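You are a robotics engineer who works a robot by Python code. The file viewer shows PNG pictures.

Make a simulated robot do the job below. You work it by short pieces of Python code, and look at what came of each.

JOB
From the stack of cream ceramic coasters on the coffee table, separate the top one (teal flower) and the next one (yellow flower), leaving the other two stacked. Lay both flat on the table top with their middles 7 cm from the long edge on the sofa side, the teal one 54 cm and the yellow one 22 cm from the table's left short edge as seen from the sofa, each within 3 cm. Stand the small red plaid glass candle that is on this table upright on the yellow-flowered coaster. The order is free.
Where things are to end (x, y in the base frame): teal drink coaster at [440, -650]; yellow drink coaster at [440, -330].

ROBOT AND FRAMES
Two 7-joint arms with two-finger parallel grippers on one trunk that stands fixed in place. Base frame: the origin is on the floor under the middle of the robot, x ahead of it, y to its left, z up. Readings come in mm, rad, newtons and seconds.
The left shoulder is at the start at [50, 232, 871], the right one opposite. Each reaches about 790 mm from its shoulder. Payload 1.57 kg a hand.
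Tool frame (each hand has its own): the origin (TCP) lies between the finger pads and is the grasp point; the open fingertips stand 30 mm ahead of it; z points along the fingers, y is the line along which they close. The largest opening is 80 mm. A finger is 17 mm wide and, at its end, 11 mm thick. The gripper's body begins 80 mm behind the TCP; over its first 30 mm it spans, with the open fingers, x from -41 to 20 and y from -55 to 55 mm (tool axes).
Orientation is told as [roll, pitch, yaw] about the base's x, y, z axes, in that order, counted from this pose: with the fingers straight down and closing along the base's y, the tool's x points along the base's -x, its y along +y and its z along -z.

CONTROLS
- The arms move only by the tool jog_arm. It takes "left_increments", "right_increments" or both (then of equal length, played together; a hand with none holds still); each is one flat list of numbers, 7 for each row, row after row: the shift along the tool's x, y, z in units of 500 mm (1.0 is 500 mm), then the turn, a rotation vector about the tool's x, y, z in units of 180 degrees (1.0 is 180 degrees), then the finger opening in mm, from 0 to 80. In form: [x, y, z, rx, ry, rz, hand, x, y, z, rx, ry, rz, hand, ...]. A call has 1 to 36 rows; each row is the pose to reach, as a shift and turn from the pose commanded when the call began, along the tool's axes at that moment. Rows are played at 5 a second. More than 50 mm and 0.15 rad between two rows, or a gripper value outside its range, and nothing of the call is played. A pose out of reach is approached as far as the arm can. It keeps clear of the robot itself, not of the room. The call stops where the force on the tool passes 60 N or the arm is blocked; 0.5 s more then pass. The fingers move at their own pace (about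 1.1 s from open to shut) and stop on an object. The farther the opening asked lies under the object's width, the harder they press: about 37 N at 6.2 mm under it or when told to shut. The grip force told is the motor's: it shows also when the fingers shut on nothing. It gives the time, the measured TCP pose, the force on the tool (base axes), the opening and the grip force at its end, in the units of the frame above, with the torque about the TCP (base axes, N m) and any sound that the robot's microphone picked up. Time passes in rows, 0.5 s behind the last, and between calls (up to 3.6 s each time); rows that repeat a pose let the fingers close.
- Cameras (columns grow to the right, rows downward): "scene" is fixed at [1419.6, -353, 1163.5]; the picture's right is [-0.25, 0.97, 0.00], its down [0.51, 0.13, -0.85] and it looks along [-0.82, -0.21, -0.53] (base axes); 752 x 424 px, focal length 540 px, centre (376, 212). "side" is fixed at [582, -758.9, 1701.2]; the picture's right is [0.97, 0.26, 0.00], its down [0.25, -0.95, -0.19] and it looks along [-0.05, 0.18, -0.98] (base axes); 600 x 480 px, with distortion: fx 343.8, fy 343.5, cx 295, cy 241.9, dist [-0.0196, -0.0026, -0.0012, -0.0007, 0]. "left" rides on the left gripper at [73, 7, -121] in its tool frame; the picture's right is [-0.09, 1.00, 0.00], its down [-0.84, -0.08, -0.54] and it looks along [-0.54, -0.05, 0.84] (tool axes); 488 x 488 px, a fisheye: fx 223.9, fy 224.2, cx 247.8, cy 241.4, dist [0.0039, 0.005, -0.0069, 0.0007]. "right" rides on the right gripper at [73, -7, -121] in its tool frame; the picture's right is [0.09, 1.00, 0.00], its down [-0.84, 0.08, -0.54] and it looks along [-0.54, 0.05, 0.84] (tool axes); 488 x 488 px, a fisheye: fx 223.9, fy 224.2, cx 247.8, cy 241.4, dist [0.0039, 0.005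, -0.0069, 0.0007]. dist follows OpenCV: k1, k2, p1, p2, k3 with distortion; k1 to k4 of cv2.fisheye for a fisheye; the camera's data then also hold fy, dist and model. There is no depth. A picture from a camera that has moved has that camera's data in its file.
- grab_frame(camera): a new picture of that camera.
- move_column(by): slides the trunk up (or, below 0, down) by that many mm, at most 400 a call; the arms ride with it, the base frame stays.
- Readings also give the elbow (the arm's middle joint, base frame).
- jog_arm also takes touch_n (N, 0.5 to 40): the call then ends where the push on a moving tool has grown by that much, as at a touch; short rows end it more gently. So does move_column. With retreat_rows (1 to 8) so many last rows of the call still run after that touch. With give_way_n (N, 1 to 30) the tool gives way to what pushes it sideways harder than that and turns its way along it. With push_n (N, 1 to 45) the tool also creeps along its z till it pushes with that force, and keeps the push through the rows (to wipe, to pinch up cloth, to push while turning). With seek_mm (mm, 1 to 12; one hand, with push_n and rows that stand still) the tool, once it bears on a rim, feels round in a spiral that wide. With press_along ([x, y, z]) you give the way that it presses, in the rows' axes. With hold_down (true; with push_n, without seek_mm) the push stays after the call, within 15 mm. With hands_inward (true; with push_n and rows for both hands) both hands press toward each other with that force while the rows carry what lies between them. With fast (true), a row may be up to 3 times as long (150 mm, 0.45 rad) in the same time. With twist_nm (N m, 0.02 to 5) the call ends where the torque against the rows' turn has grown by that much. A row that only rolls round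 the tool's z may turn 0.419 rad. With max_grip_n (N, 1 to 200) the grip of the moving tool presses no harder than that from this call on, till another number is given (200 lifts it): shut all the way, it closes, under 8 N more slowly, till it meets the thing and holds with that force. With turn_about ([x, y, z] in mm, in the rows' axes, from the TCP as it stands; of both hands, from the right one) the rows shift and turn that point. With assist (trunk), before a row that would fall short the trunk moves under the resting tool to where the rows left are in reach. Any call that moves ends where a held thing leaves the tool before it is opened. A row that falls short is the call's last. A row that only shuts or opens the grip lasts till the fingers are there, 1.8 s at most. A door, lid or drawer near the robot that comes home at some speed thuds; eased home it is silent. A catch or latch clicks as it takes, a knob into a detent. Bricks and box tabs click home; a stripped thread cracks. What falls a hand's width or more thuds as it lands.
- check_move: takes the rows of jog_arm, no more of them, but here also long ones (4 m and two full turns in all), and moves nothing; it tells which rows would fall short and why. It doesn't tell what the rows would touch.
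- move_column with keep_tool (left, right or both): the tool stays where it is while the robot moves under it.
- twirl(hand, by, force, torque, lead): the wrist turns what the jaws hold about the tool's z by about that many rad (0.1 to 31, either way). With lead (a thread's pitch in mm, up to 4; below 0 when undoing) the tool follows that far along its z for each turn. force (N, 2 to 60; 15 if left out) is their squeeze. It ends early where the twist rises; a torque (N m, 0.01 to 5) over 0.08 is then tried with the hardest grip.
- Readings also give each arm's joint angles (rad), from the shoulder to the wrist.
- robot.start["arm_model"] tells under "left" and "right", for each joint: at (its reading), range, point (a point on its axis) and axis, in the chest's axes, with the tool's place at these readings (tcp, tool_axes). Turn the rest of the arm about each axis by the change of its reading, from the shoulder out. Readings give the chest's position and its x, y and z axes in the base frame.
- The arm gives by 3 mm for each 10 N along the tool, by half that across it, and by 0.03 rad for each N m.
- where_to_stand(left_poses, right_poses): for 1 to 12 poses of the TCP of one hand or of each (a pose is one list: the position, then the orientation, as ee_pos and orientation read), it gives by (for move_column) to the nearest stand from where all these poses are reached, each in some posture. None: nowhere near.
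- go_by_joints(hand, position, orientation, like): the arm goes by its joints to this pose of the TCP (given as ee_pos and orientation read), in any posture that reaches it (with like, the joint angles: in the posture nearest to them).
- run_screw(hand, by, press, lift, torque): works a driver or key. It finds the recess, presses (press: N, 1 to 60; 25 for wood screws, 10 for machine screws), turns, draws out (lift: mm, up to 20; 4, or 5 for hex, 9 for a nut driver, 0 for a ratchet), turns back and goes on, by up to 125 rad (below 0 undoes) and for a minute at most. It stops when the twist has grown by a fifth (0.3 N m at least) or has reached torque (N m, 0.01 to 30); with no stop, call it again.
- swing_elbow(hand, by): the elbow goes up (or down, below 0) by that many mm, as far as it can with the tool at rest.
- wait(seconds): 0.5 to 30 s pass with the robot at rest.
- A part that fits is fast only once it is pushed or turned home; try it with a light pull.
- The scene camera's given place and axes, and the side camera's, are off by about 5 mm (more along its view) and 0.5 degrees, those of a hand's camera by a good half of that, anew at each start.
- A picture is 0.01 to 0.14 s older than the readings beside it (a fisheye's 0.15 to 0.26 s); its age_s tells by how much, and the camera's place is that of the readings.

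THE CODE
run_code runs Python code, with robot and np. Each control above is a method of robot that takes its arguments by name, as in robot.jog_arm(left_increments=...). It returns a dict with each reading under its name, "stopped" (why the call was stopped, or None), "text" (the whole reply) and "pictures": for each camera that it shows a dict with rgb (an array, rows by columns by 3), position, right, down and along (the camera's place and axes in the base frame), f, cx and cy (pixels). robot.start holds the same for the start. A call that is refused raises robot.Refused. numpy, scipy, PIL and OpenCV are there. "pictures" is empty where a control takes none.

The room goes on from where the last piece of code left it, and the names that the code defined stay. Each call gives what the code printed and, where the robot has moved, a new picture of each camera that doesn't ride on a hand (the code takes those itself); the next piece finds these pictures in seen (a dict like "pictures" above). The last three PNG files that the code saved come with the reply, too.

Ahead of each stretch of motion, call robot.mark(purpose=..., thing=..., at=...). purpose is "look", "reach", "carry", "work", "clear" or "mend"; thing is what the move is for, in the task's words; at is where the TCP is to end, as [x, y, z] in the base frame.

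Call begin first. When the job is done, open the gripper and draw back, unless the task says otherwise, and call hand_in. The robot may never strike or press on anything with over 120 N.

Request:
begin()

```text
The code runs in /workdir/runs/start0.
time: 0.0
left_ee_pos: [343.9, -43.8, 796.6]
left_orientation: [0.0, 0.0, 0.001]
left_contact_force: [1.3, -0.2, 0.5]
left_ft_torque: [0.0, 0.01, -0.01]
left_gripper_width: 79.8
left_grasp_force: 0.1
left_joint angles: [1.588, 0.003, -1.129, 1.634, 1.62, -2.011, 1.646]
left_elbow: [342.6, 213.5, 885.9]
right_ee_pos: [161.5, -569.4, 691.2]
right_orientation: [-0.002, 0.0, 0.0]
right_contact_force: [-0.6, 0.5, 0.3]
right_ft_torque: [-0.03, -0.03, 0.0]
right_gripper_width: 79.9
right_grasp_force: 0.0
right_joint angles: [1.541, 0.298, 1.456, 1.958, 1.552, 1.695, 0.885]
right_elbow: [325.9, -338.4, 864.5]
trunk travel left (down, up): [-39.0, 403.0]
chest position: [-0.1, -0.5, 871.3]
chest axes: [[1.0, -0.0002, 0.0], [0.0002, 1.0, 0.0], [0.0, 0.0, 1.0]]
at 0 s; pictures: scene, side
```

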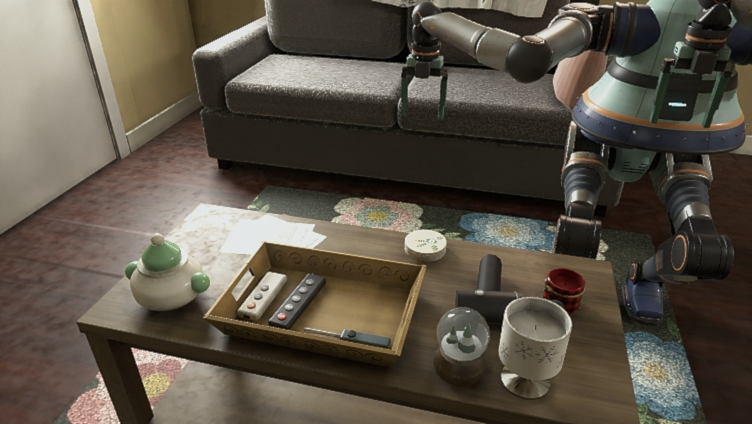

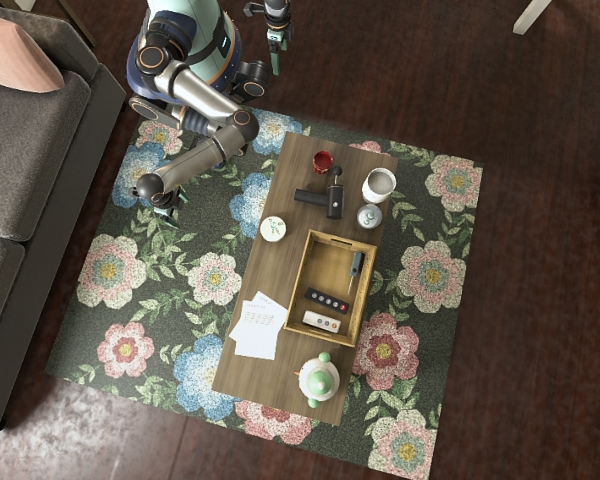

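```python
from PIL import Image
import cv2, json
st=robot.start
print(st.keys())
for k,p in st['pictures'].items():
    print(k,{a:(b if a!='rgb' else b.shape) for a,b in p.items()})
print(st['arm_model'])
def crop(p,box,s,name):
    im=Image.fromarray(p['rgb'] if isinstance(p,dict) else p).crop(box); im=im.resize((im.width*s,im.height*s),Image.BICUBIC); im.save(name)
crop(st['pictures']['scene'],(380,200,640,350),5,'a.png')
crop(st['pictures']['side'],(230,115,410,295),6,'b.png')
```

```text
dict_keys(['stopped', 'text', 'time', 'left_ee_pos', 'left_orientation', 'left_contact_force', 'left_ft_torque', 'left_gripper_width', 'left_grasp_force', 'left_joint angles', 'left_elbow', 'right_ee_pos', 'right_orientation', 'right_contact_force', 'right_ft_torque', 'right_gripper_width', 'right_grasp_force', 'right_joint angles', 'right_elbow', 'trunk travel left (down, up)', 'chest position', 'chest axes', 'pictures', 'arm_model'])
scene {'position': array([1419.6, -353. , 1163.5]), 'right': array([-0.2483,  0.9687,  0.    ]), 'down': array([ 0.5098,  0.1307, -0.8503]), 'along': array([-0.8237, -0.2111, -0.5263]), 'f': 539.7, 'cx': 376.0, 'cy': 212.0, 'age_s': 0.049, 'rgb': (424, 752, 3)}
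right {'position': array([  87.2, -577.1,  812.6]), 'right': array([-0.0933,  0.9956, -0.0013]), 'down': array([0.8373, 0.0791, 0.5411]), 'along': array([ 0.5388,  0.0494, -0.8409]), 'f': 223.9, 'cx': 247.8, 'cy': 241.4, 'fy': 224.2, 'dist': array([ 0.0039,  0.005 , -0.0069,  0.0007]), 'model': 'fisheye', 'age_s': 0.217, 'rgb': (488, 488, 3)}
left {'position': array([272. , -37.3, 916.8]), 'right': array([ 9.150e-02,  9.958e-01, -1.000e-04]), 'down': array([ 0.837 , -0.0768,  0.5418]), 'along': array([ 0.5395, -0.0496, -0.8405]), 'f': 223.9, 'cx': 247.8, 'cy': 241.4, 'fy': 224.2, 'dist': array([ 0.0039,  0.005 , -0.0069,  0.0007]), 'model': 'fisheye', 'age_s': 0.18, 'rgb': (488, 488, 3)}
side {'position': array([ 582. , -758.9, 1701.2]), 'right': array([0.9666, 0.2564, 0.    ]), 'down': array([ 0.252 , -0.9498, -0.1857]), 'along': array([-0.0476,  0.1795, -0.9826]), 'f': 343.8, 'cx': 295.0, 'cy': 241.9, 'fy': 343.5, 'dist': array([-0.0196, -0.0026, -0.0012, -0.0007,  0.    ]), 'model': 'radial', 'age_s': 0.035, 'rgb': (480, 600, 3)}
{'left': {'at': [1.58825, 0.00279, -1.1294, 1.63415, 1.62001, -2.0101, 1.64602], 'range': [[-1.15192, 2.96706], [-0.40143, 2.56563], [-2.56563, 2.56563], [0.03491, 2.51327], [-2.86234, 2.86234], [-2.00713, 2.00713], [-3.00197, 3.00197]], 'point': [[50.0, 167.7, 0.0], [50.0, 232.1, 0.0], [138.3, 232.3, 1.5], [344.4, 214.8, 13.7], [358.1, 131.4, 53.4], [344.9, -43.5, 135.8], [344.9, -43.5, 80.8]], 'axis': [[0.0, -1.0, 0.0], [-0.0175, 0.0, 0.9998], [-0.9998, -0.0028, -0.0175], [0.017, -0.4272, -0.904], [0.0682, 0.9025, -0.4253], [-0.9972, 0.0754, 0.0], [0.0, 0.0, 1.0]], 'slides': [False, False, False, False, False, False, False], 'tcp': [344.9, -43.5, -74.2], 'tool_axes': [[-1.0, 0.0002, 0.0], [0.0002, 1.0, 0.0], [0.0, 0.0, -1.0]]}, 'right': {'at':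 [1.54043, 0.2988, 1.45595, 1.95739, 1.5516, 1.69541, 0.88523], 'range': [[-1.15192, 2.96706], [-0.40143, 2.56563], [-2.56563, 2.56563], [0.03491, 2.51327], [-2.86234, 2.86234], [-2.00713, 2.00713], [-3.00197, 3.00197]], 'point': [[50.0, -167.7, 0.0], [50.0, -232.1, 0.0], [134.4, -258.1, -2.6], [325.5, -337.8, -6.1], [283.8, -420.5, 5.7], [162.1, -569.4, 30.0], [162.1, -569.4, -25.0]], 'axis': [[0.0, -1.0, 0.0], [-0.0304, 0.0, -0.9995], [0.9552, -0.2944, -0.0291], [-0.0639, -0.1095, -0.9919], [-0.6277, -0.7683, 0.1252], [0.7744, -0.6327, 0.0006], [-0.0002, -0.0011, -1.0]], 'slides': [False, False, False, False, False, False, False], 'tcp': [162.1, -569.6, -180.0], 'tool_axes': [[-1.0, -0.0006, 0.0002], [-0.0006, 1.0, -0.0011], [-0.0002, -0.0011, -1.0]]}}
at 0 s; pictures: a.png, b.png
```

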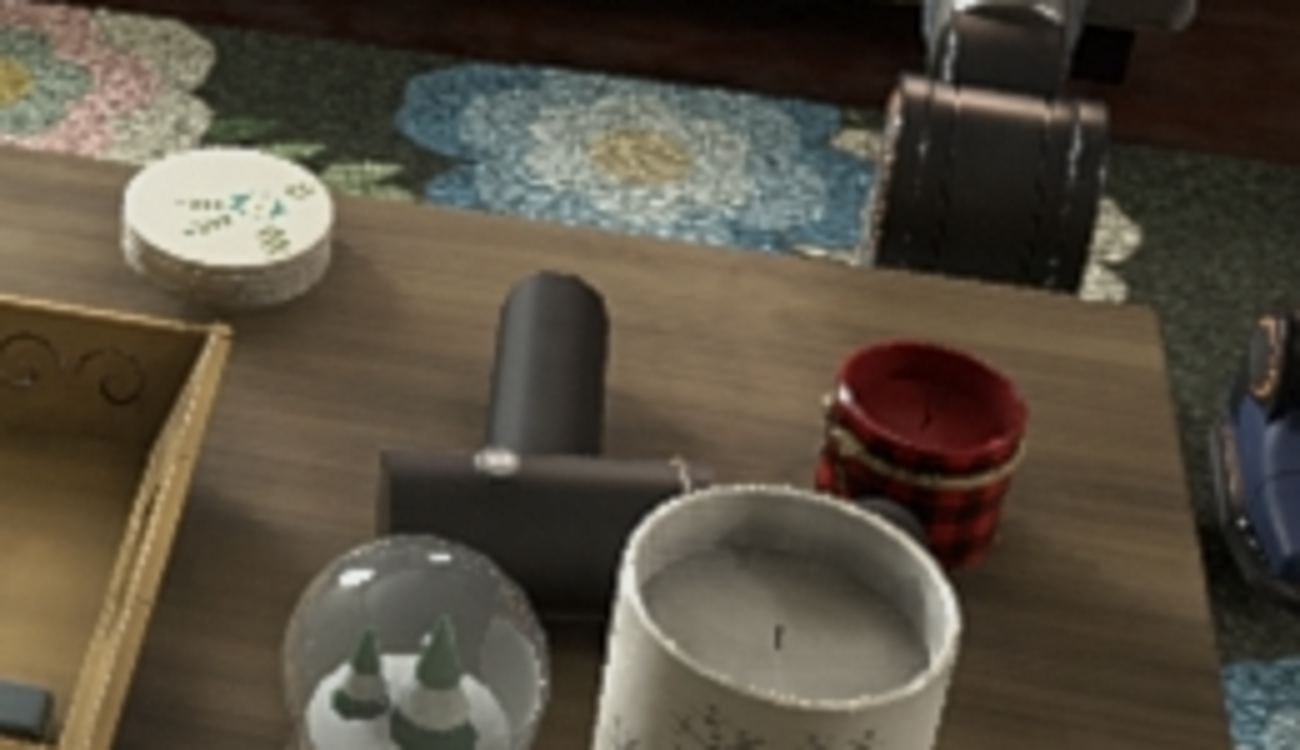

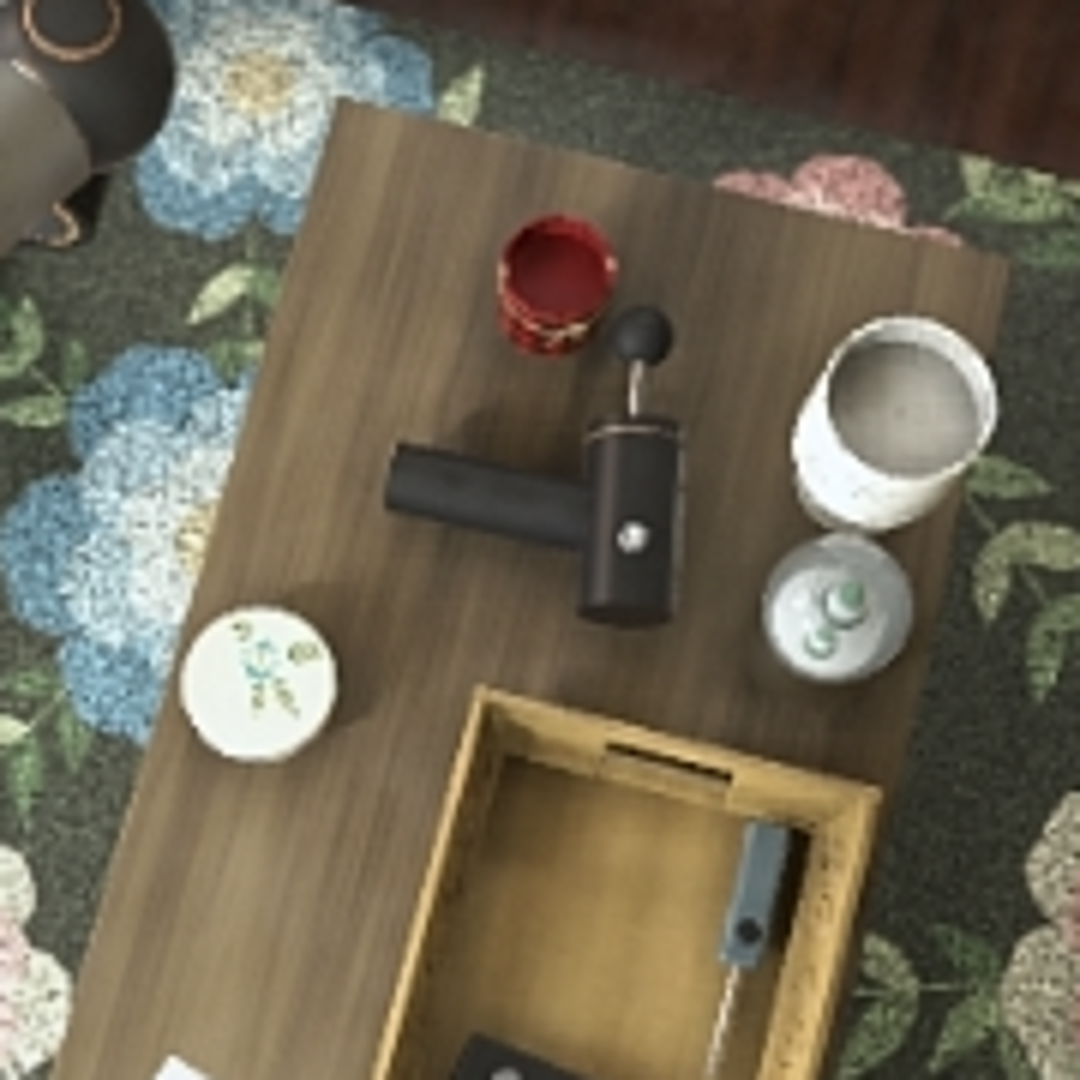

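```python
from scipy.spatial.transform import Rotation as Rot
from scipy.optimize import least_squares
def KD(p):
    return np.array([[p['f'],0,p['cx']],[0,p.get('fy',p['f']),p['cy']],[0,0,1.]]), np.array(p.get('dist',np.zeros(5)),float)
def Rc(p): return np.array([p['right'],p['down'],p['along']])
def ray(p,uv):
    K,D=KD(p); uv=np.array(uv,float).reshape(-1,1,2)
    n=cv2.fisheye.undistortPoints(uv,K,D) if p.get('model')=='fisheye' else cv2.undistortPoints(uv,K,D)
    n=n.reshape(-1,2); d=np.c_[n,np.ones(len(n))]@Rc(p)
    return (d/np.linalg.norm(d,axis=1)[:,None])
def onz(p,uv,z):
    d=ray(p,uv); o=np.array(p['position']); return (o+d*((z-o[2])/d[:,2])[:,None]).squeeze()
def proj(p,X):
    K,D=KD(p); c=((np.array(X,float).reshape(-1,3)-p['position'])@Rc(p).T).reshape(-1,1,3)
    if p.get('model')=='fisheye': u,_=cv2.fisheye.projectPoints(c,np.zeros(3),np.zeros(3),K,D)
    else: u,_=cv2.projectPoints(c,np.zeros(3),np.zeros(3),K,D)
    return u.reshape(-1,2).squeeze()
def tri(*pu):
    A=np.zeros((3,3));b=np.zeros(3)
    for p,u in pu:
        d=ray(p,u)[0];M=np.eye(3)-np.outer(d,d);A+=M;b+=M@p['position']
    X=np.linalg.solve(A,b); return X.round(1),[np.round(proj(p,X)-u,1) for p,u in pu]
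S=st['pictures']['scene'];T=st['pictures']['side']
def A(u,v): return (380+(u+.5)/5-.5,200+(v+.5)/5-.5)
def B(u,v): return (230+(u+.5)/6-.5,115+(v+.5)/6-.5)
print('corner',tri((S,A(1153,307)),(T,B(338,98))))
print('corner2',tri((S,(77,322)),(T,(337,424))))
print('stack',tri((S,A(228,207)),(T,B(259,681))))
print('candle top',tri((S,A(932,398)),(T,B(557,268))))
print('tray',tri((S,A(226,328)),(T,B(480,688))))
crop(st['pictures']['right'],(0,0,488,488),2,'a.png')
crop(st['pictures']['left'],(0,0,488,488),2,'b.png')
crop(S,(395,220,455,270),16,'c.png')
```

```text
corner (array([370. , -96.9, 444. ]), [array([-3.3,  1. ]), array([ 0.2, -1.9])])
corner2 (array([  819.9, -1101.1,   441.6]), [array([-2.2,  0. ]), array([-0.4, -1.1])])
stack (array([ 428.1, -498.9,  468.4]), [array([-2.6,  0.6]), array([-0.1, -1.6])])
candle top (array([ 541.4, -206.4,  505.6]), [array([-2.9,  0.8]), array([ 0.2, -1.6])])
tray (array([ 561. , -477.2,  503.1]), [array([-2.5,  0.5]), array([-0.1, -1.4])])
at 0 s; pictures: a.png, b.png, c.png
```

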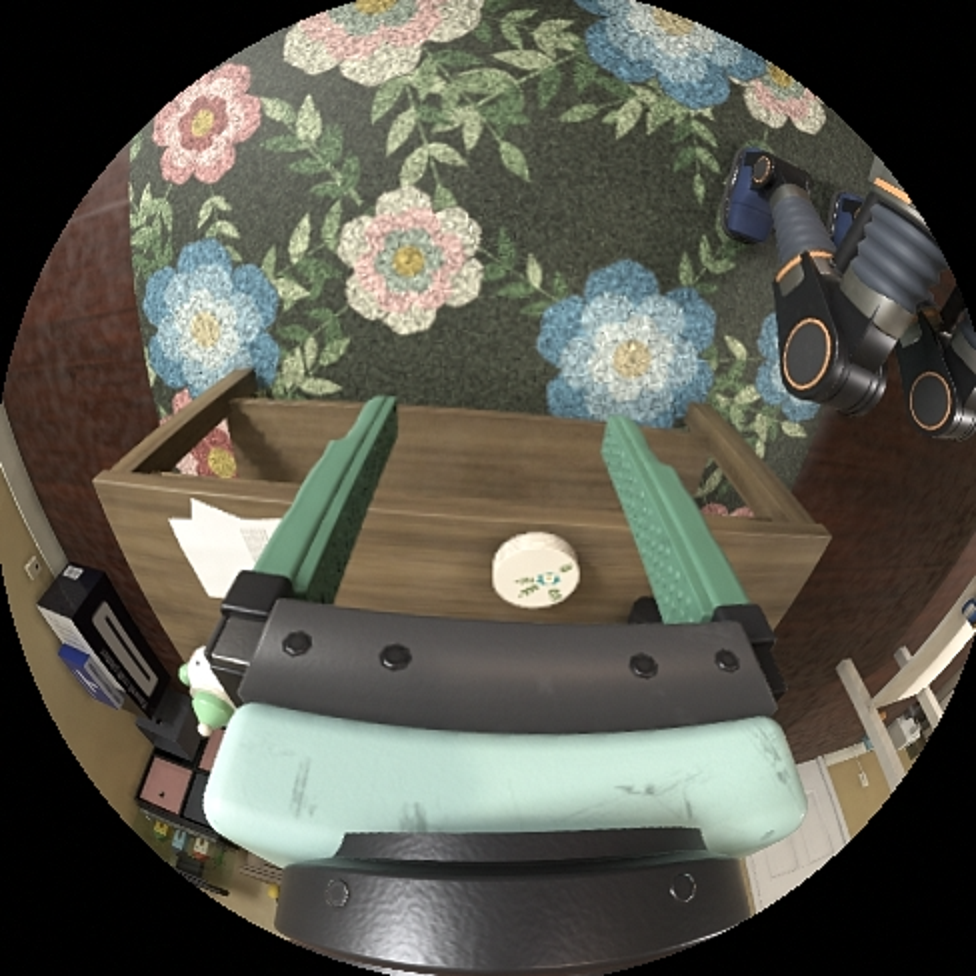

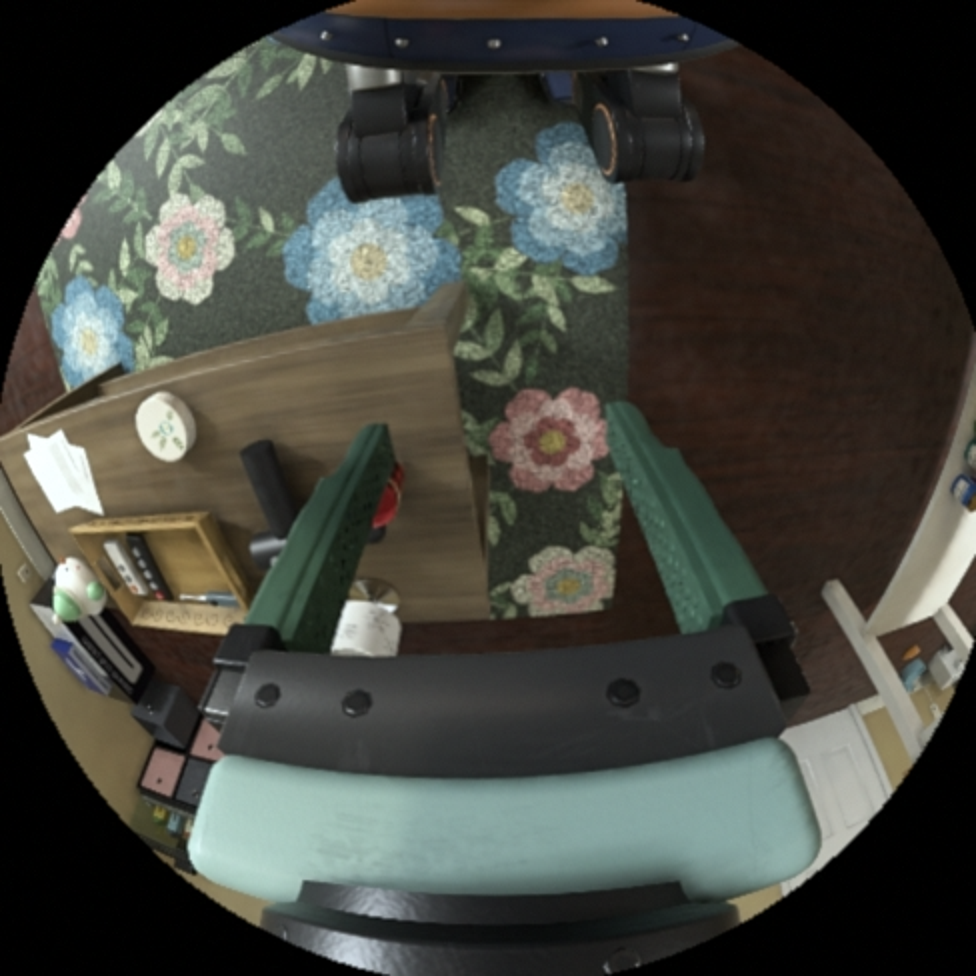

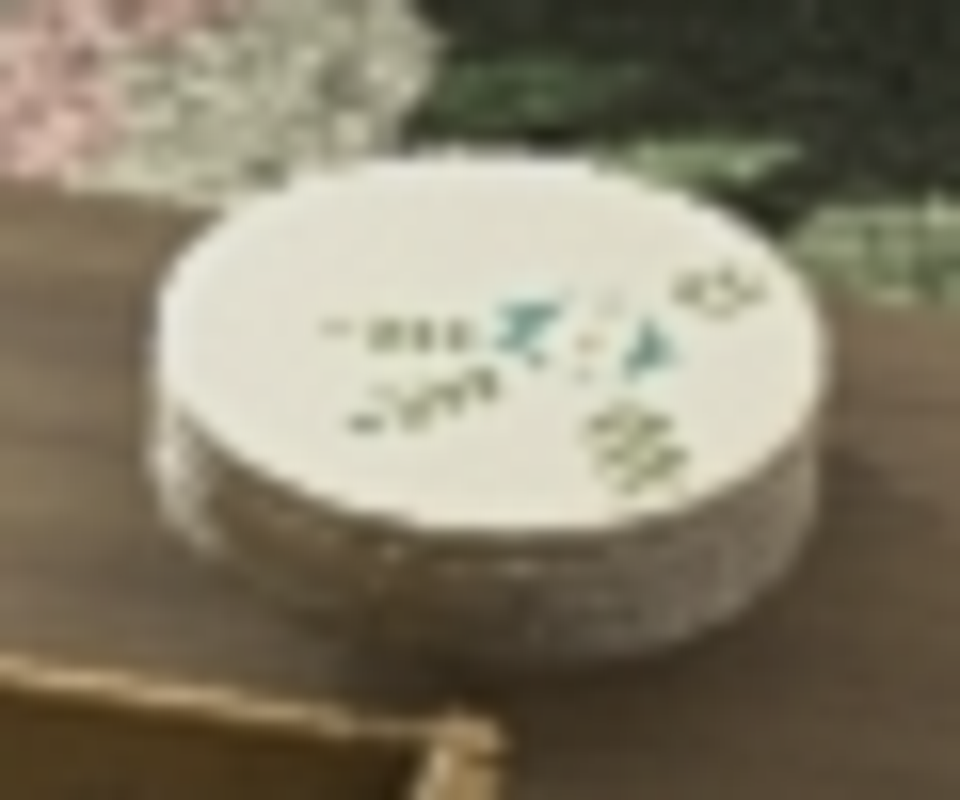

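```python
def grab(cam,n=1):
    ps=[]
    for i in range(n):
        r=robot.grab_frame(camera=cam); ps.append(r['pictures'][cam])
    p=dict(ps[-1]); p['rgb']=np.mean([q['rgb'].astype(float) for q in ps],0).round().astype(np.uint8)
    return p
r=robot.grab_frame(camera='scene'); print(r.keys(), r['text'])
S=grab('scene',4);T=grab('side',4);R0=grab('right',4);L0=grab('left',4)
def ortho(p,x0,x1,y0,y1,z,s,name,grid=50,circles=()):
    # picture: right = +x, up = +y
    xs=np.arange(x0,x1,1/s);ys=np.arange(y1,y0,-1/s)
    X,Y=np.meshgrid(xs,ys);uv=proj(p,np.c_[X.ravel(),Y.ravel(),np.full(X.size,z)]).astype(np.float32)
    im=cv2.remap(p['rgb'],uv[:,0].reshape(X.shape),uv[:,1].reshape(X.shape),cv2.INTER_CUBIC).copy()
    raw=im.copy()
    if grid:
        ov=im.copy()
        for x in range(int(np.ceil(x0/grid))*grid,int(x1),grid):
            cv2.line(ov,(int((x-x0)*s),0),(int((x-x0)*s),im.shape[0]),(0,255,255),1)
        for y in range(int(np.ceil(y0/grid))*grid,int(y1),grid):
            cv2.line(ov,(0,int((y1-y)*s)),(im.shape[1],int((y1-y)*s)),(0,255,255),1)
        im=cv2.addWeighted(ov,.3,im,.7,0)
        for x in range(int(np.ceil(x0/grid))*grid,int(x1),grid): cv2.putText(im,str(x),(int((x-x0)*s)+2,12),0,.4,(255,255,0),1)
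        for y in range(int(np.ceil(y0/grid))*grid,int(y1),grid): cv2.putText(im,str(y),(2,int((y1-y)*s)-2),0,.4,(255,255,0),1)
    for (cx,cy,rr) in circles: cv2.circle(im,(int(round((cx-x0)*s)),int(round((y1-cy)*s))),int(round(rr*s)),(255,0,255),1)
    if name: Image.fromarray(im).save(name)
    return raw
ortho(T,300,900,-850,-50,442,1.5,'a.png',circles=[(440,-650,47.5),(440,-330,47.5)])
crop(R0,(230,250,310,320),12,'b.png')
crop(L0,(0,130,260,330),4,'c.png')
```

```text
dict_keys(['stopped', 'text', 'taken', 'pictures']) taken
at 0 s; pictures: a.png, b.png, c.png
```

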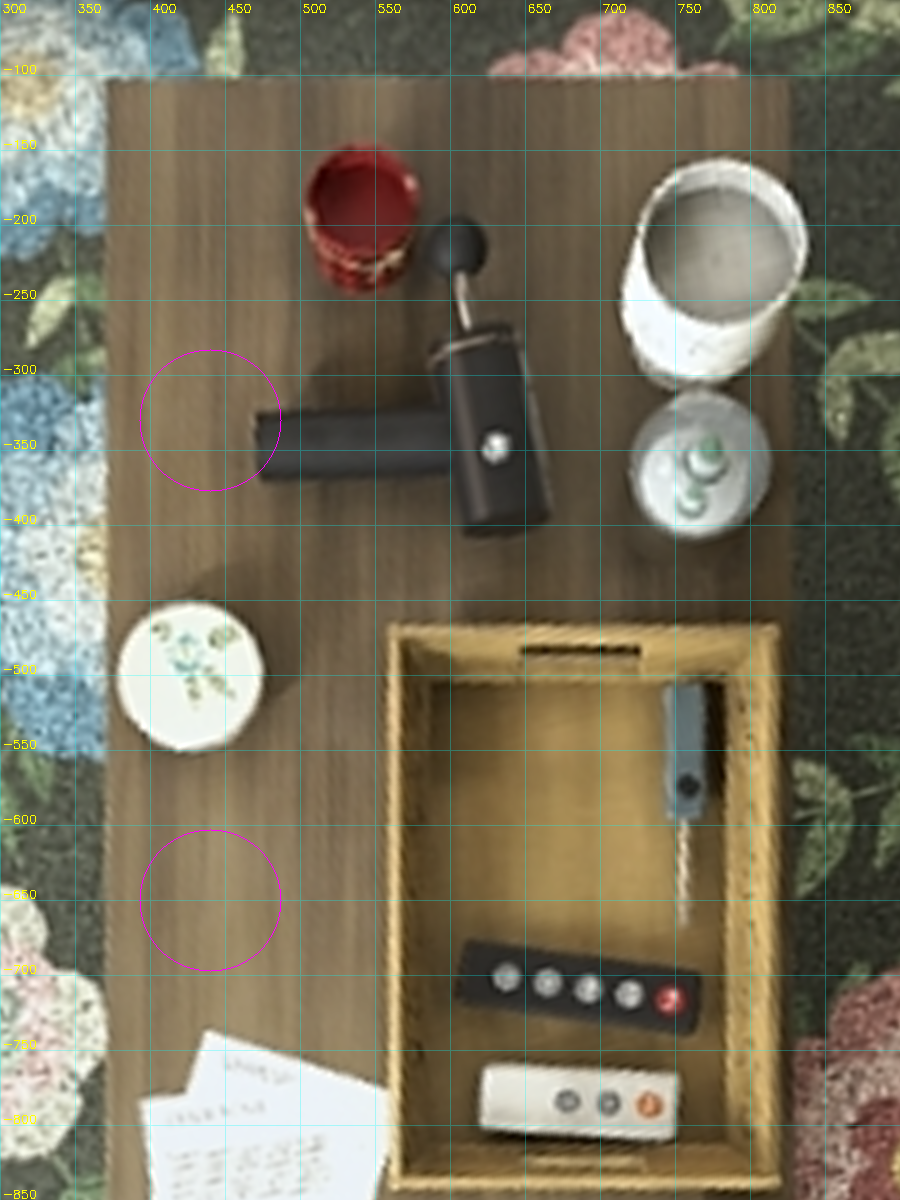

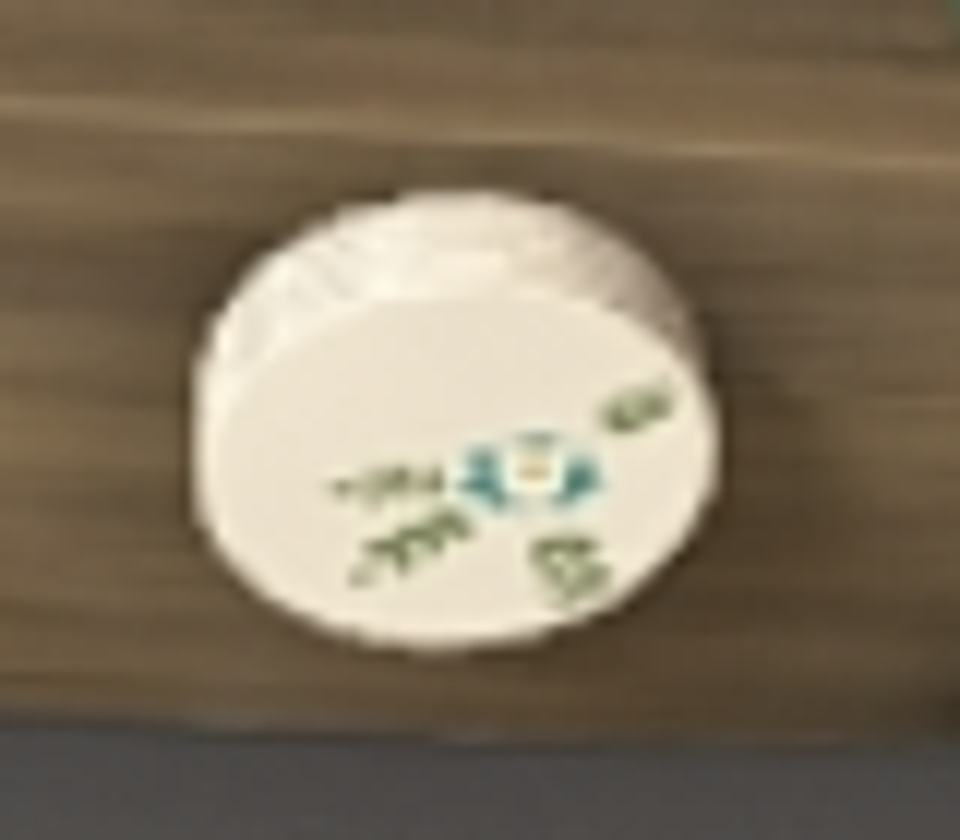

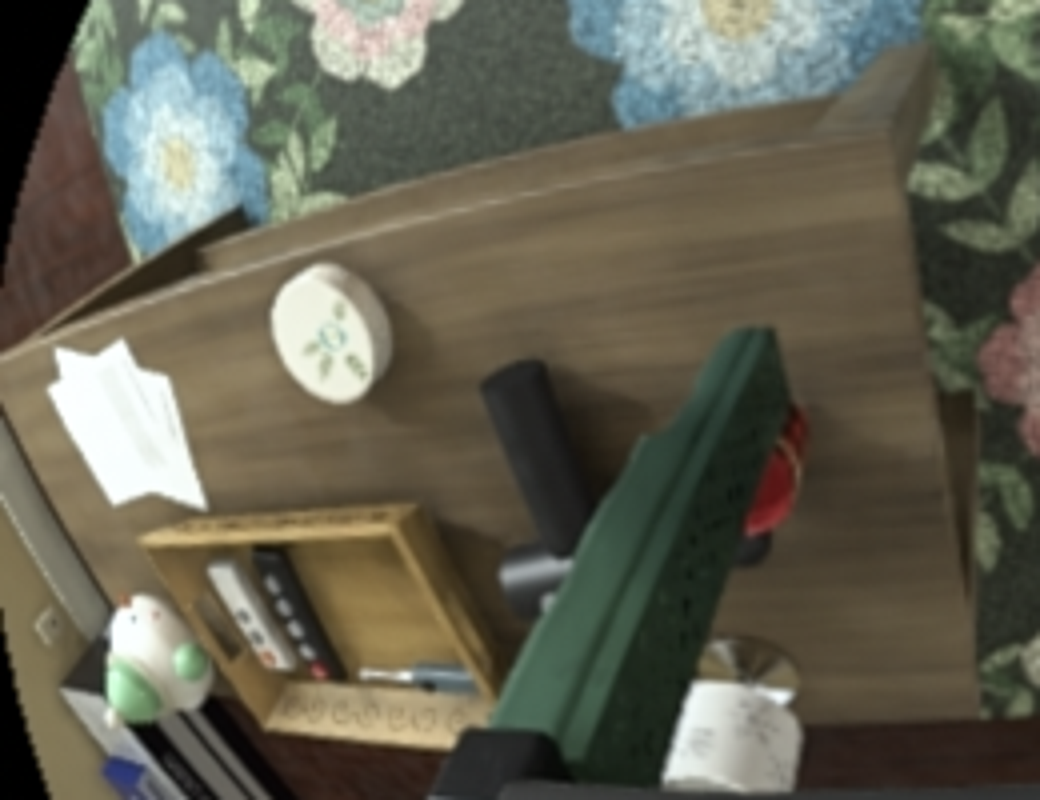

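```python
def C(x0,y0,s): return lambda u,v:(x0+(u+.5)/s-.5,y0+(v+.5)/s-.5)
def tiles(items,name,h=14,s=12,cols=4):
    ims=[]
    for p,(u,v) in items:
        u=int(round(u));v=int(round(v))
        im=np.array(Image.fromarray(p['rgb']).crop((u-h,v-h,u+h+1,v+h+1)).resize(((2*h+1)*s,)*2,Image.BICUBIC)).copy()
        c=int((h+.5)*s); cv2.drawMarker(im,(c,c),(255,0,255),cv2.MARKER_CROSS,10,1); cv2.putText(im,f'{u},{v}',(3,14),0,.5,(255,255,0),1)
        ims.append(im)
    while len(ims)%cols: ims.append(np.zeros_like(ims[0]))
    Image.fromarray(np.vstack([np.hstack(ims[i:i+cols]) for i in range(0,len(ims),cols)])).save(name)
cl=C(0,130,4)
tiles([(S,A(1153,307)),(T,B(338,98)),(R0,(415,269)),(L0,cl(893,130)),
       (S,(200,204)),(T,(211,389)),(R0,(47,240)),(L0,cl(978,720)),
       (S,(77,322)),(T,(337,424)),(T,B(1008,258)),(L0,cl(124,340)),
       (S,proj(S,[438,-742,442])),(T,proj(T,[438,-737,442])),(L0,cl(395,520)),(L0,cl(205,510))],'a.png',h=12,s=12)
```

```text
at 0 s; pictures: a.png
```

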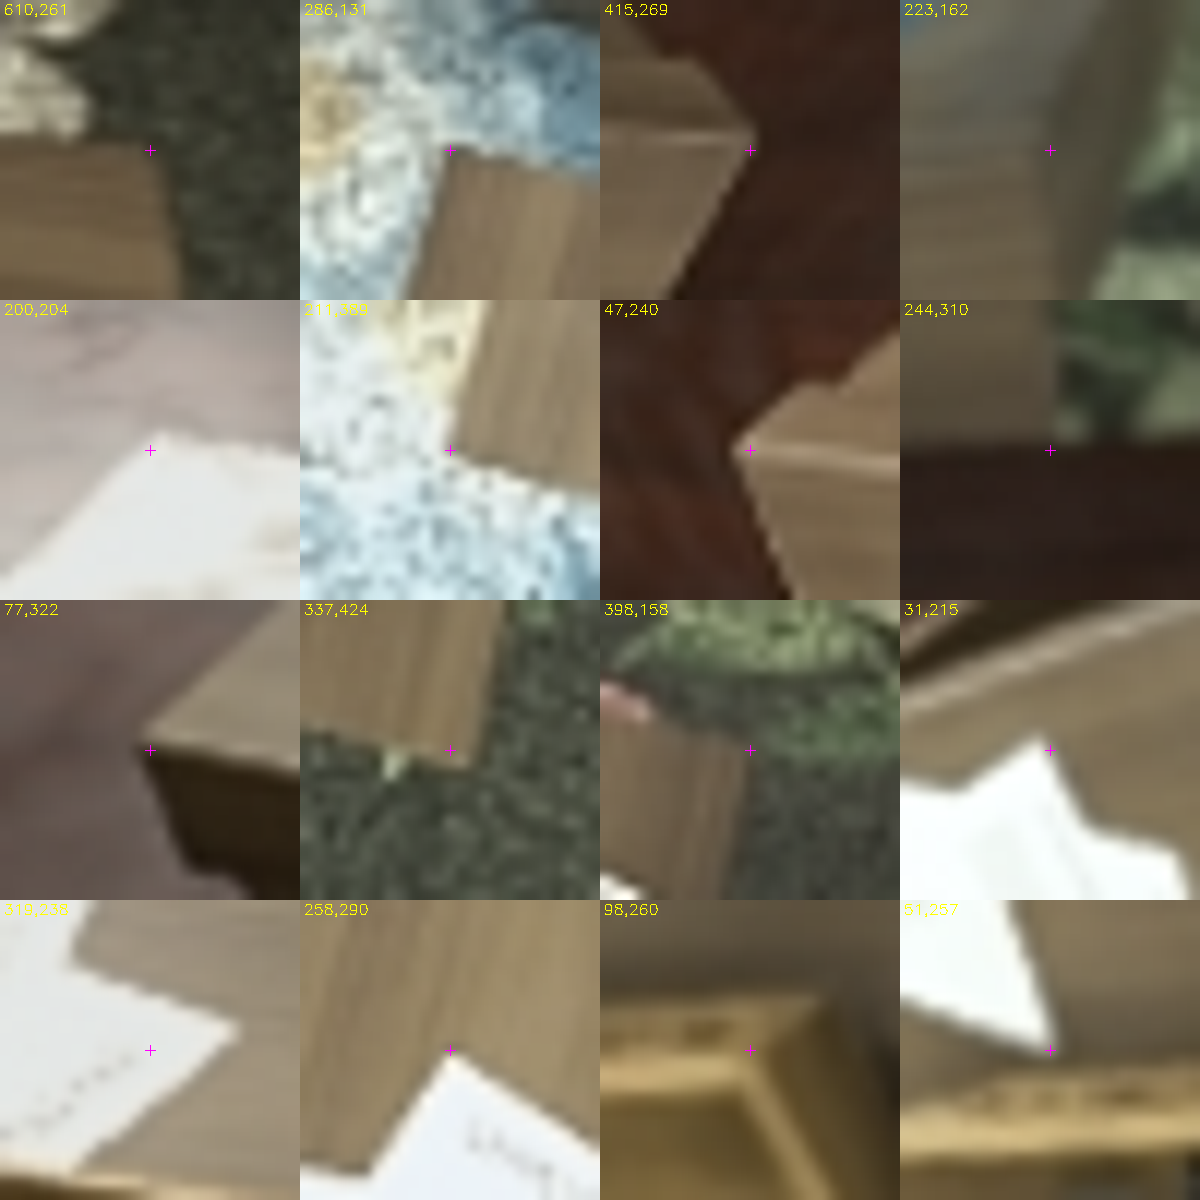

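```python
def adj(p,d):
    q=dict(p); Rm=Rc(p); U,_,V=np.linalg.svd(Rm); Rm=U@V
    q['position']=np.array(p['position'])+Rm.T@d[:3]
    R2=Rot.from_rotvec(np.radians(d[3:6])).as_matrix()@Rm
    q['right'],q['down'],q['along']=R2; return q
cams={'S':S,'T':T,'R':R0,'L':L0}
obs={'c1':{'S':(610.3,260.6),'T':(285.7,130.6),'R':(415.4,268),'L':(222,161.7)},
'c2':{'S':(199.7,202.6),'T':(211,389.3),'R':(45.6,239.7)},
'c3':{'S':(76,321.1),'T':(338.4,425.5)},
'c4':{'T':(398.2,157.5),'L':(244.6,309.5)},
'pap':{'S':(326.6,236),'T':(257.8,290),'L':(30.1,213.7)},
'fl':{'S':C(395,220,16)(590,347),'R':C(230,250,12)(535,467),'L':cl(333,336),'T':B(258,660)},
'tray':{'S':A(228,327),'T':B(479,686),'L':(97.7,260.5)},
'blue':{'R':(630/2-.25,357/2-.25),'L':(368/2-.25,262/2-.25),'S':A(640,155)},
'pink':{'R':(408/2-.25,261/2-.25),'L':(187/2-.25,246/2-.25),'S':(378,215),'T':(214,277.5)},
}
names=list(obs);X0=np.array([tri(*[(cams[c],u) for c,u in obs[n].items()])[0] for n in names])
def res(v,prior=True):
    X=dict(zip(names,v[24:].reshape(-1,3)));r=[]
    for i,c in enumerate(cams):
        d=v[6*i:6*i+6];q=adj(cams[c],d);k=1 if c in 'ST' else .6
        r+=list(d/np.array([4,4,7,.4,.4,.4])/k)
        for n in names:
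            if c in obs[n]: r+=list((proj(q,X[n])-obs[n][c])/(1.0 if n in('blue','pink') else .4))
    z=X['c1'][2]
    r+=[(X[k][2]-z)/.3 for k in('c2','c3','c4','pap')]+[(X['blue'][2]-5)/4,(X['pink'][2]-X['blue'][2])/.5]
    r+=[(X['c1'][0]-X['c2'][0]),(X['c3'][0]-X['c4'][0]),X['c1'][1]-X['c4'][1],X['c2'][1]-X['c3'][1]]
    if prior: r+=[(X['c1'][0]-370)/1,(X['c1'][1]+110)/1]
    return np.array(r)
for pr in (False,True):
    s=least_squares(res,np.r_[np.zeros(24),X0.ravel()],args=(pr,))
    print(s.cost);print(s.x[:24].reshape(4,6).round(2));print(dict(zip(names,s.x[24:].reshape(-1,3).round(1).tolist())))
cal=dict(zip(['scene','side','right','left'],s.x[:24].reshape(4,6)))
Sa,Ta,Ra,La=adj(S,cal['scene']),adj(T,cal['side']),adj(R0,cal['right']),adj(L0,cal['left'])
print('stack',tri((Sa,A(228,207)),(Ta,B(259,681))))
print('candle top',tri((Sa,A(932,398)),(Ta,B(557,268))))
print('knee',tri((Sa,(578,240)),(La,(195,85))))
```

```text
3488.150448179053
[[ 8.640e+00 -7.040e+00 -6.456e+01  4.460e+00  1.890e+00 -7.700e-01]
 [ 1.356e+01  1.042e+01 -3.792e+01  1.200e+00 -4.000e-02 -4.200e-01]
 [-8.940e+00 -2.498e+01  4.146e+01 -2.920e+00  6.700e-01 -5.200e-01]
 [ 9.250e+00 -6.970e+00  4.379e+01 -3.190e+00 -2.090e+00  6.100e-01]]
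{'c1': [379.5, -76.3, 332.2], 'c2': [379.6, -1192.3, 331.6], 'c3': [874.1, -1196.8, 332.9], 'c4': [875.6, -72.6, 332.1], 'pap': [438.1, -781.0, 331.9], 'fl': [445.9, -500.2, 363.1], 'tray': [587.8, -487.9, 404.3], 'blue': [203.7, -314.1, 90.7], 'pink': [123.8, -719.3, 90.7]}
3587.839661778456
[[  4.   -14.02 -41.61   4.27   2.41  -0.88]
 [ 10.71  12.9  -33.12   1.74   0.44  -0.5 ]
 [-19.07 -27.12  37.71  -3.12   1.36  -0.57]
 [ -8.78 -10.67  46.71  -3.24  -1.24   0.71]]
{'c1': [371.7, -104.5, 339.3], 'c2': [371.2, -1208.5, 338.9], 'c3': [860.5, -1212.2, 339.9], 'c4': [861.2, -100.7, 339.1], 'pap': [428.5, -799.8, 339.1], 'fl': [437.0, -519.8, 370.2], 'tray': [577.5, -507.8, 410.8], 'blue': [198.0, -339.1, 98.8], 'pink': [116.9, -739.7, 98.8]}
stack (array([ 429.4, -536.1,  357. ]), [array([ 0.5, -0.1]), array([0. , 0.3])])
candle top (array([ 556.1, -218.6,  413.5]), [array([-1.4,  0.4]), array([ 0. , -0.7])])
knee (array([ 157.3, -163.8,  222.9]), [array([-4. , -2.3]), array([4.3, 0.8])])
at 0 s; pictures: none, as the robot has not moved
```

```python
np.set_printoptions(suppress=True,linewidth=160)
del obs['blue']['S'],obs['pink']['S']
X0=np.array([tri(*[(cams[c],u) for c,u in obs[n].items()])[0] for n in names])
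for pr in (False,True):
    s=least_squares(res,np.r_[np.zeros(24),X0.ravel()],args=(pr,))
    print(s.cost);print(s.x[:24].reshape(4,6).round(2));print(dict(zip(names,s.x[24:].reshape(-1,3).round(1).tolist())))
cal=dict(zip(['scene','side','right','left'],s.x[:24].reshape(4,6)))
Sa,Ta,Ra,La=adj(S,cal['scene']),adj(T,cal['side']),adj(R0,cal['right']),adj(L0,cal['left'])
print('stack',tri((Sa,A(228,207)),(Ta,B(259,681))))
print('candle top',tri((Sa,A(932,398)),(Ta,B(557,268))))
print('knee',tri((Sa,(578,240)),(La,(195,85))))
```

```text
278.5929873822634
[[  3.43   2.26  -6.9   -0.22   0.48  -0.19]
 [ -0.72  -1.98 -12.26  -0.12   0.05  -0.26]
 [  3.25   1.99  -4.99   0.37   0.2   -0.23]
 [ -5.2   -1.91   6.67  -0.01  -0.88   0.44]]
{'c1': [369.7, -97.0, 448.7], 'c2': [368.9, -1106.6, 448.9], 'c3': [824.4, -1106.9, 448.7], 'c4': [825.1, -95.0, 448.7], 'pap': [420.3, -738.9, 448.4], 'fl': [429.1, -485.5, 472.1], 'tray': [561.3, -475.6, 504.5], 'blue': [309.2, -295.4, 2.6], 'pink': [163.4, -722.7, 2.6]}
293.04594097951184
[[  1.63   0.23  -0.41  -0.25   0.72  -0.23]
 [ -1.36  -0.69 -10.22   0.13   0.14  -0.27]
 [ -0.75   2.7   -4.52   0.4    0.49  -0.26]
 [-12.79  -1.84   9.52   0.08  -0.61   0.48]]
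{'c1': [370.0, -107.8, 450.9], 'c2': [368.8, -1112.7, 451.1], 'c3': [822.4, -1112.7, 450.8], 'c4': [822.8, -105.7, 450.8], 'pap': [419.8, -746.0, 450.6], 'fl': [428.8, -493.0, 474.3], 'tray': [560.4, -483.1, 506.5], 'blue': [310.9, -305.3, 4.2], 'pink': [164.2, -731.1, 4.2]}
stack (array([ 426. , -508. ,  472.8]), [array([-0.1,  0. ]), array([-0., -0.])])
candle top (array([ 540.3, -214.9,  509.3]), [array([-0.2,  0. ]), array([ 0. , -0.1])])
knee (array([ 196. , -155.9,  382.5]), [array([-1. , -0.5]), array([1.2, 0.2])])
at 0 s; pictures: none, as the robot has not moved
```

```python
del obs['pap']['L']
X0=np.array([tri(*[(cams[c],u) for c,u in obs[n].items()])[0] for n in names])
for pr in (False,True):
    s=least_squares(res,np.r_[np.zeros(24),X0.ravel()],args=(pr,))
    print(s.cost);print(s.x[:24].reshape(4,6).round(2));print(dict(zip(names,s.x[24:].reshape(-1,3).round(1).tolist())))
cal=dict(zip(['scene','side','right','left'],s.x[:24].reshape(4,6)))
Sa,Ta,Ra,La=adj(S,cal['scene']),adj(T,cal['side']),adj(R0,cal['right']),adj(L0,cal['left'])
sk=tri((Sa,A(228,207)),(Ta,B(259,681)));print('stack',sk)
cd=tri((Sa,A(932,398)),(Ta,B(557,268)));print('candle top',cd)
def circ(c,r,n=90):
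    a=np.linspace(0,2*np.pi,n);return np.c_[c[0]+r*np.cos(a),c[1]+r*np.sin(a),np.full(n,c[2])]
def over(p,curves,name=None,size=500,margin=8,box=None):
    uv=[proj(p,c).reshape(-1,2) for c in curves]
    if box is None:
        al=np.vstack(uv);m=(al.min(0)+al.max(0))/2;h=int((al.max(0)-al.min(0)).max()/2+margin)
        box=(int(m[0])-h,int(m[1])-h,int(m[0])+h,int(m[1])+h)
    k=size/(box[2]-box[0])
    im=np.array(Image.fromarray(p['rgb']).crop(box).resize((size,int(round((box[3]-box[1])*k))),Image.BICUBIC)).copy()
    for u in uv:
        for q in ((u+.5-box[:2])*k-.5): cv2.circle(im,(int(round(q[0])),int(round(q[1]))),1,(255,0,255),-1)
    if name: Image.fromarray(im).save(name)
    return im
zt=s.x[26];sk=sk[0];cd=cd[0]
Image.fromarray(np.vstack([np.hstack([over(p,[circ(sk,47.5),circ([*sk[:2],zt],47.5)]) for p in pp]) for pp in((Sa,Ta),(Ra,La))])).save('a.png')
Image.fromarray(np.hstack([over(p,[circ(cd,35),circ([*cd[:2],zt],35)]) for p in (Sa,Ta,La)])).save('b.png')
```

```text
10.173046752134518
[[-2.1  -1.51  2.05  0.05  0.31 -0.02]
 [-0.31 -0.05 -1.89 -0.12  0.1  -0.15]
 [ 0.37  1.38 -1.88  0.12  0.1  -0.16]
 [ 0.41 -1.17  3.09 -0.25  0.14 -0.17]]
{'c1': [367.9, -100.4, 447.0], 'c2': [368.7, -1104.5, 447.0], 'c3': [822.9, -1104.5, 447.0], 'c4': [823.3, -100.3, 447.0], 'pap': [432.8, -734.8, 447.0], 'fl': [425.1, -489.2, 470.3], 'tray': [557.6, -480.1, 502.6], 'blue': [302.3, -299.4, 4.1], 'pink': [158.0, -724.4, 4.1]}
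18.296628599608137
[[-3.58 -2.59  5.66  0.06  0.51 -0.05]
 [-0.37  1.05 -0.22  0.08  0.12 -0.16]
 [-2.82  2.45 -0.44  0.19  0.33 -0.19]
 [-4.81 -0.44  6.24 -0.15  0.37 -0.11]]
{'c1': [369.7, -108.4, 448.0], 'c2': [370.2, -1109.4, 448.0], 'c3': [823.0, -1109.2, 448.0], 'c4': [823.2, -108.1, 448.0], 'pap': [433.9, -740.1, 448.0], 'fl': [426.4, -494.9, 471.5], 'tray': [558.5, -485.8, 503.8], 'blue': [305.1, -307.0, 5.3], 'pink': [160.4, -730.7, 5.3]}
stack (array([ 428.2, -508.3,  470.4]), [array([-0.,  0.]), array([-0., -0.])])
candle top (array([ 541.2, -217.1,  508. ]), [array([-0.2,  0.1]), array([ 0. , -0.1])])
at 0 s; pictures: a.png, b.png
```

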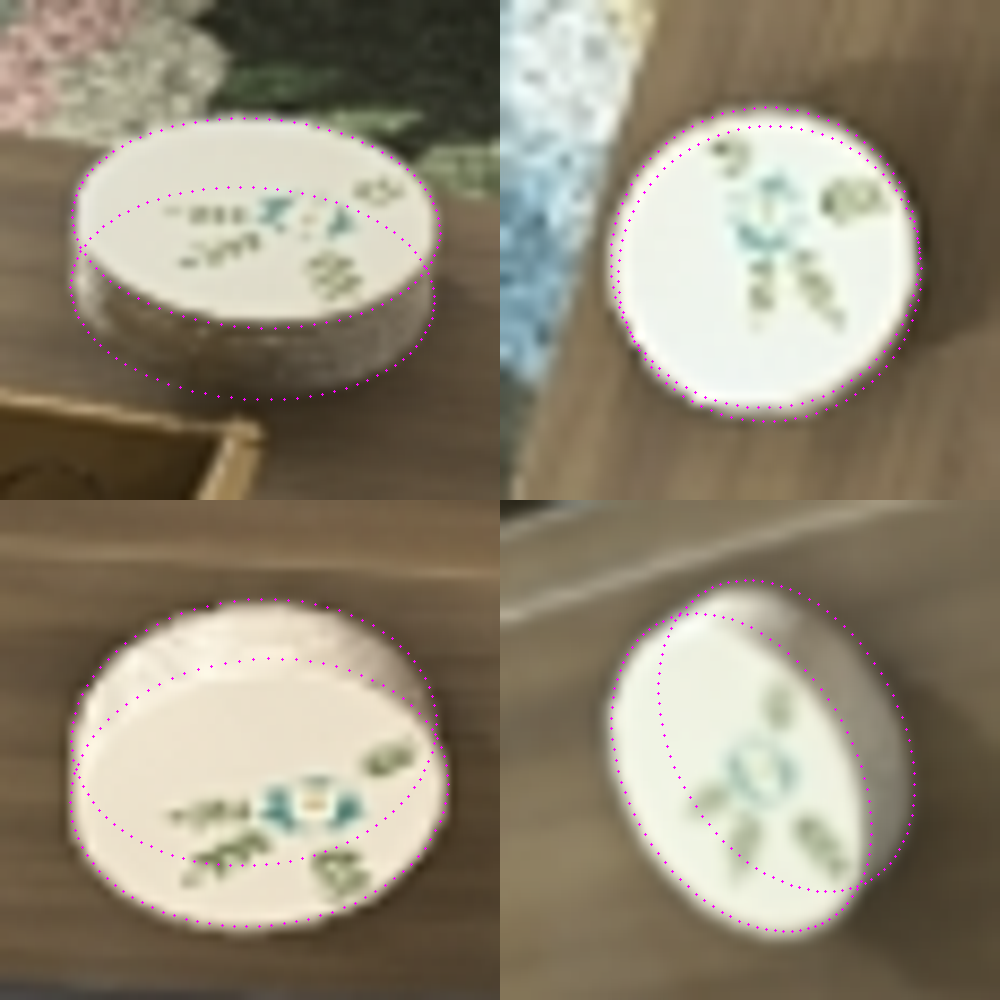

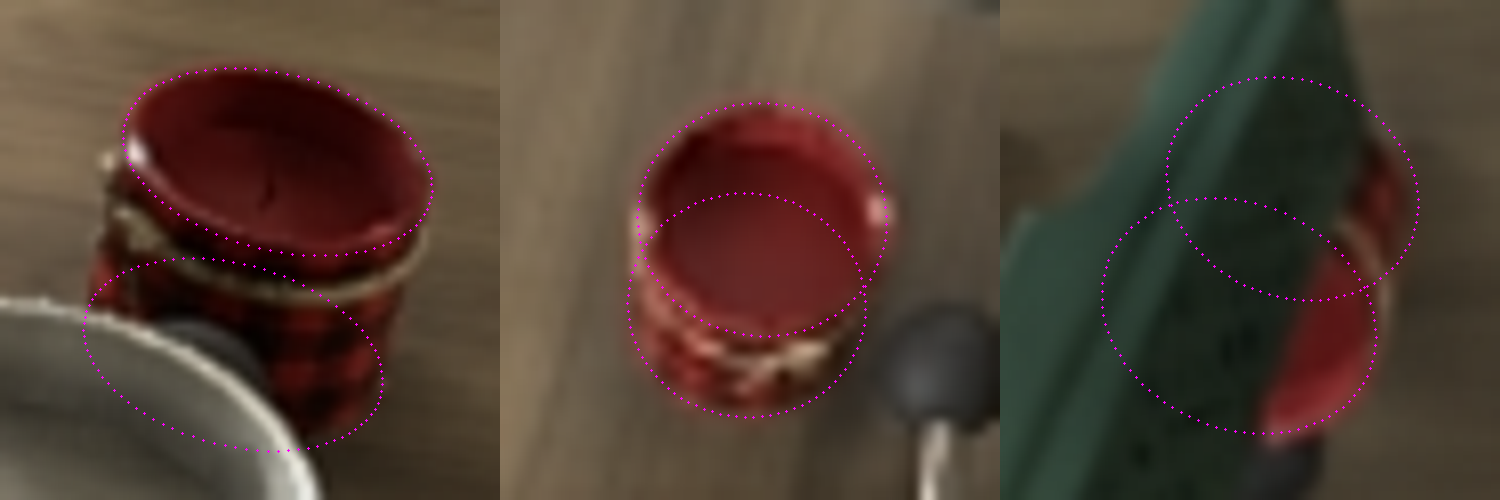

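```python
def res2(v):
    r=res(v,True); r[-2:]/=3; return r
s=least_squares(res2,s.x); cal=dict(zip(['scene','side','right','left'],s.x[:24].reshape(4,6)))
print(dict(zip(names,s.x[24:].reshape(-1,3).round(1).tolist())))
Sa,Ta,Ra,La=adj(S,cal['scene']),adj(T,cal['side']),adj(R0,cal['right']),adj(L0,cal['left'])
sk=tri((Sa,A(228,207)),(Ta,B(259,681)))[0];cd=tri((Sa,A(932,398)),(Ta,B(557,268)))[0];print(sk,cd)
D0=np.diag([-1.,1,-1])
def o2R(o): return Rot.from_euler('xyz',o).as_matrix()@D0
def R2o(R): return Rot.from_matrix(R@D0).as_euler('xyz')
def side(tilt,yaw=0,opt='B'):
    t=np.radians(tilt);z=np.array([np.cos(t),0,-np.sin(t)]);x=np.array([0,-1. if opt=='B' else 1.,0]);y=np.cross(z,x)
    return Rot.from_euler('z',yaw,degrees=True).as_matrix()@np.c_[x,y,z]
last=dict(st)
def cur(h='right'): return np.array(last[h+'_ee_pos'],float),o2R(last[h+'_orientation'])
def rows(poses,h='right',base=None):
    p0,R0_=base or cur(h);out=[]
    for p,R,g in poses:
        out+=list(R0_.T@(np.array(p)-p0)/500)+list(Rot.from_matrix(R0_.T@R).as_rotvec()/np.pi)+[float(np.clip(g,0,80))]
    return [float(v) for v in out]
def chk(poses,h='right'):
    r=robot.check_move(**{h+'_increments':rows(poses,h)}); print(r['text']); return r
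AM=st['arm_model']
def fk(q,h='right',cz=871.3):
    m=AM[h];R=np.eye(3);t=np.zeros(3);pts=[]
    for i in range(7):
        a=np.array(m['axis'][i]);p=np.array(m['point'][i]);pts.append(R@p+t+[0,0,cz])
        Ri=Rot.from_rotvec(a/np.linalg.norm(a)*(q[i]-m['at'][i])).as_matrix()
        t=t+R@(p-Ri@p);R=R@Ri
    return R@np.array(m['tcp'])+t+[0,0,cz],R@np.array(m['tool_axes']).T,np.array(pts)
def ik(p,R,q0,h='right',cz=871.3,w=2):
    lo,hi=np.array(AM[h]['range']).T
    def f(q):
        P,RR,_=fk(q,h,cz);return np.r_[P-p,300*Rot.from_matrix(RR@R.T).as_rotvec(),w*(q-q0)]
    s=least_squares(f,np.clip(q0,lo+.011,hi-.011),bounds=(lo+.01,hi-.01));return s.x,np.linalg.norm(s.fun[:6])
for opt in 'BA':
  for yaw in (0,-20):
    print(opt,yaw)
    seq=[([300,-520,600],side(65,yaw+(-40 if opt=='B' else 40),opt),30),([420,-505,520],side(45,yaw,opt),0),([465,-505,497],side(45,yaw,opt),0),([330,-505,500],side(15,yaw,opt),30),([305,-505,468],side(0,yaw,opt),30),([338,-505,468],side(0,yaw,opt),0),([338,-650,450],side(0,yaw,opt),0),([310,-650,450],side(0,yaw,opt),0),([338,-505,480],side(0,yaw,opt),0),([338,-322,450],side(0,yaw,opt),0),([310,-322,450],side(0,yaw,opt),0)]
    chk(seq)
```

```text
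{'c1': [368.7, -103.8, 447.4], 'c2': [369.4, -1106.6, 447.4], 'c3': [823.0, -1106.5, 447.4], 'c4': [823.3, -103.6, 447.4], 'pap': [433.3, -737.1, 447.4], 'fl': [425.7, -491.6, 470.8], 'tray': [558.0, -482.5, 503.1], 'blue': [303.5, -302.7, 4.6], 'pink': [159.0, -727.1, 4.6]}
[ 427.5 -504.9  469.8] [ 540.7 -213.1  507.5]
B 0
right hand would fall short: row 5, 6, 7, 8, 9, 10, 11 (row 5: joint 3, 5, 6 at its end (1 is at the shoulder); short by 42.0 mm and 0.297 rad; another posture of the arm reaches the last pose; with assist the robot looks for a place from which the rows are in reach)
B -20
right hand would fall short: row 4, 5, 6, 7, 8, 9, 10, 11 (row 4: joint 3, 5 at its end (1 is at the shoulder); short by 97.0 mm and 0.401 rad; no clear posture reaches the last pose from here; it does with the tool turned by [0.087, 0.244, 0.0] rad about the base axes; with assist the robot looks for a place from which the rows are in reach)
A 0
right hand would fall short: row 5, 6, 7, 8, 9, 10, 11 (row 5: joint 3, 5, 6 at its end (1 is at the shoulder); short by 42.0 mm and 0.297 rad; another posture of the arm reaches the last pose; with assist the robot looks for a place from which the rows are in reach)
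A -20
right hand would fall short: row 4, 5, 6, 7, 8, 9, 10, 11 (row 4: joint 3, 5 at its end (1 is at the shoulder); short by 95.0 mm and 0.419 rad; no clear posture reaches the last pose from here; it does with the tool turned by [0.0, 0.0, 0.262] rad about the base axes; with assist the robot looks for a place from which the rows are in reach)
at 0 s; pictures: scene, side
```

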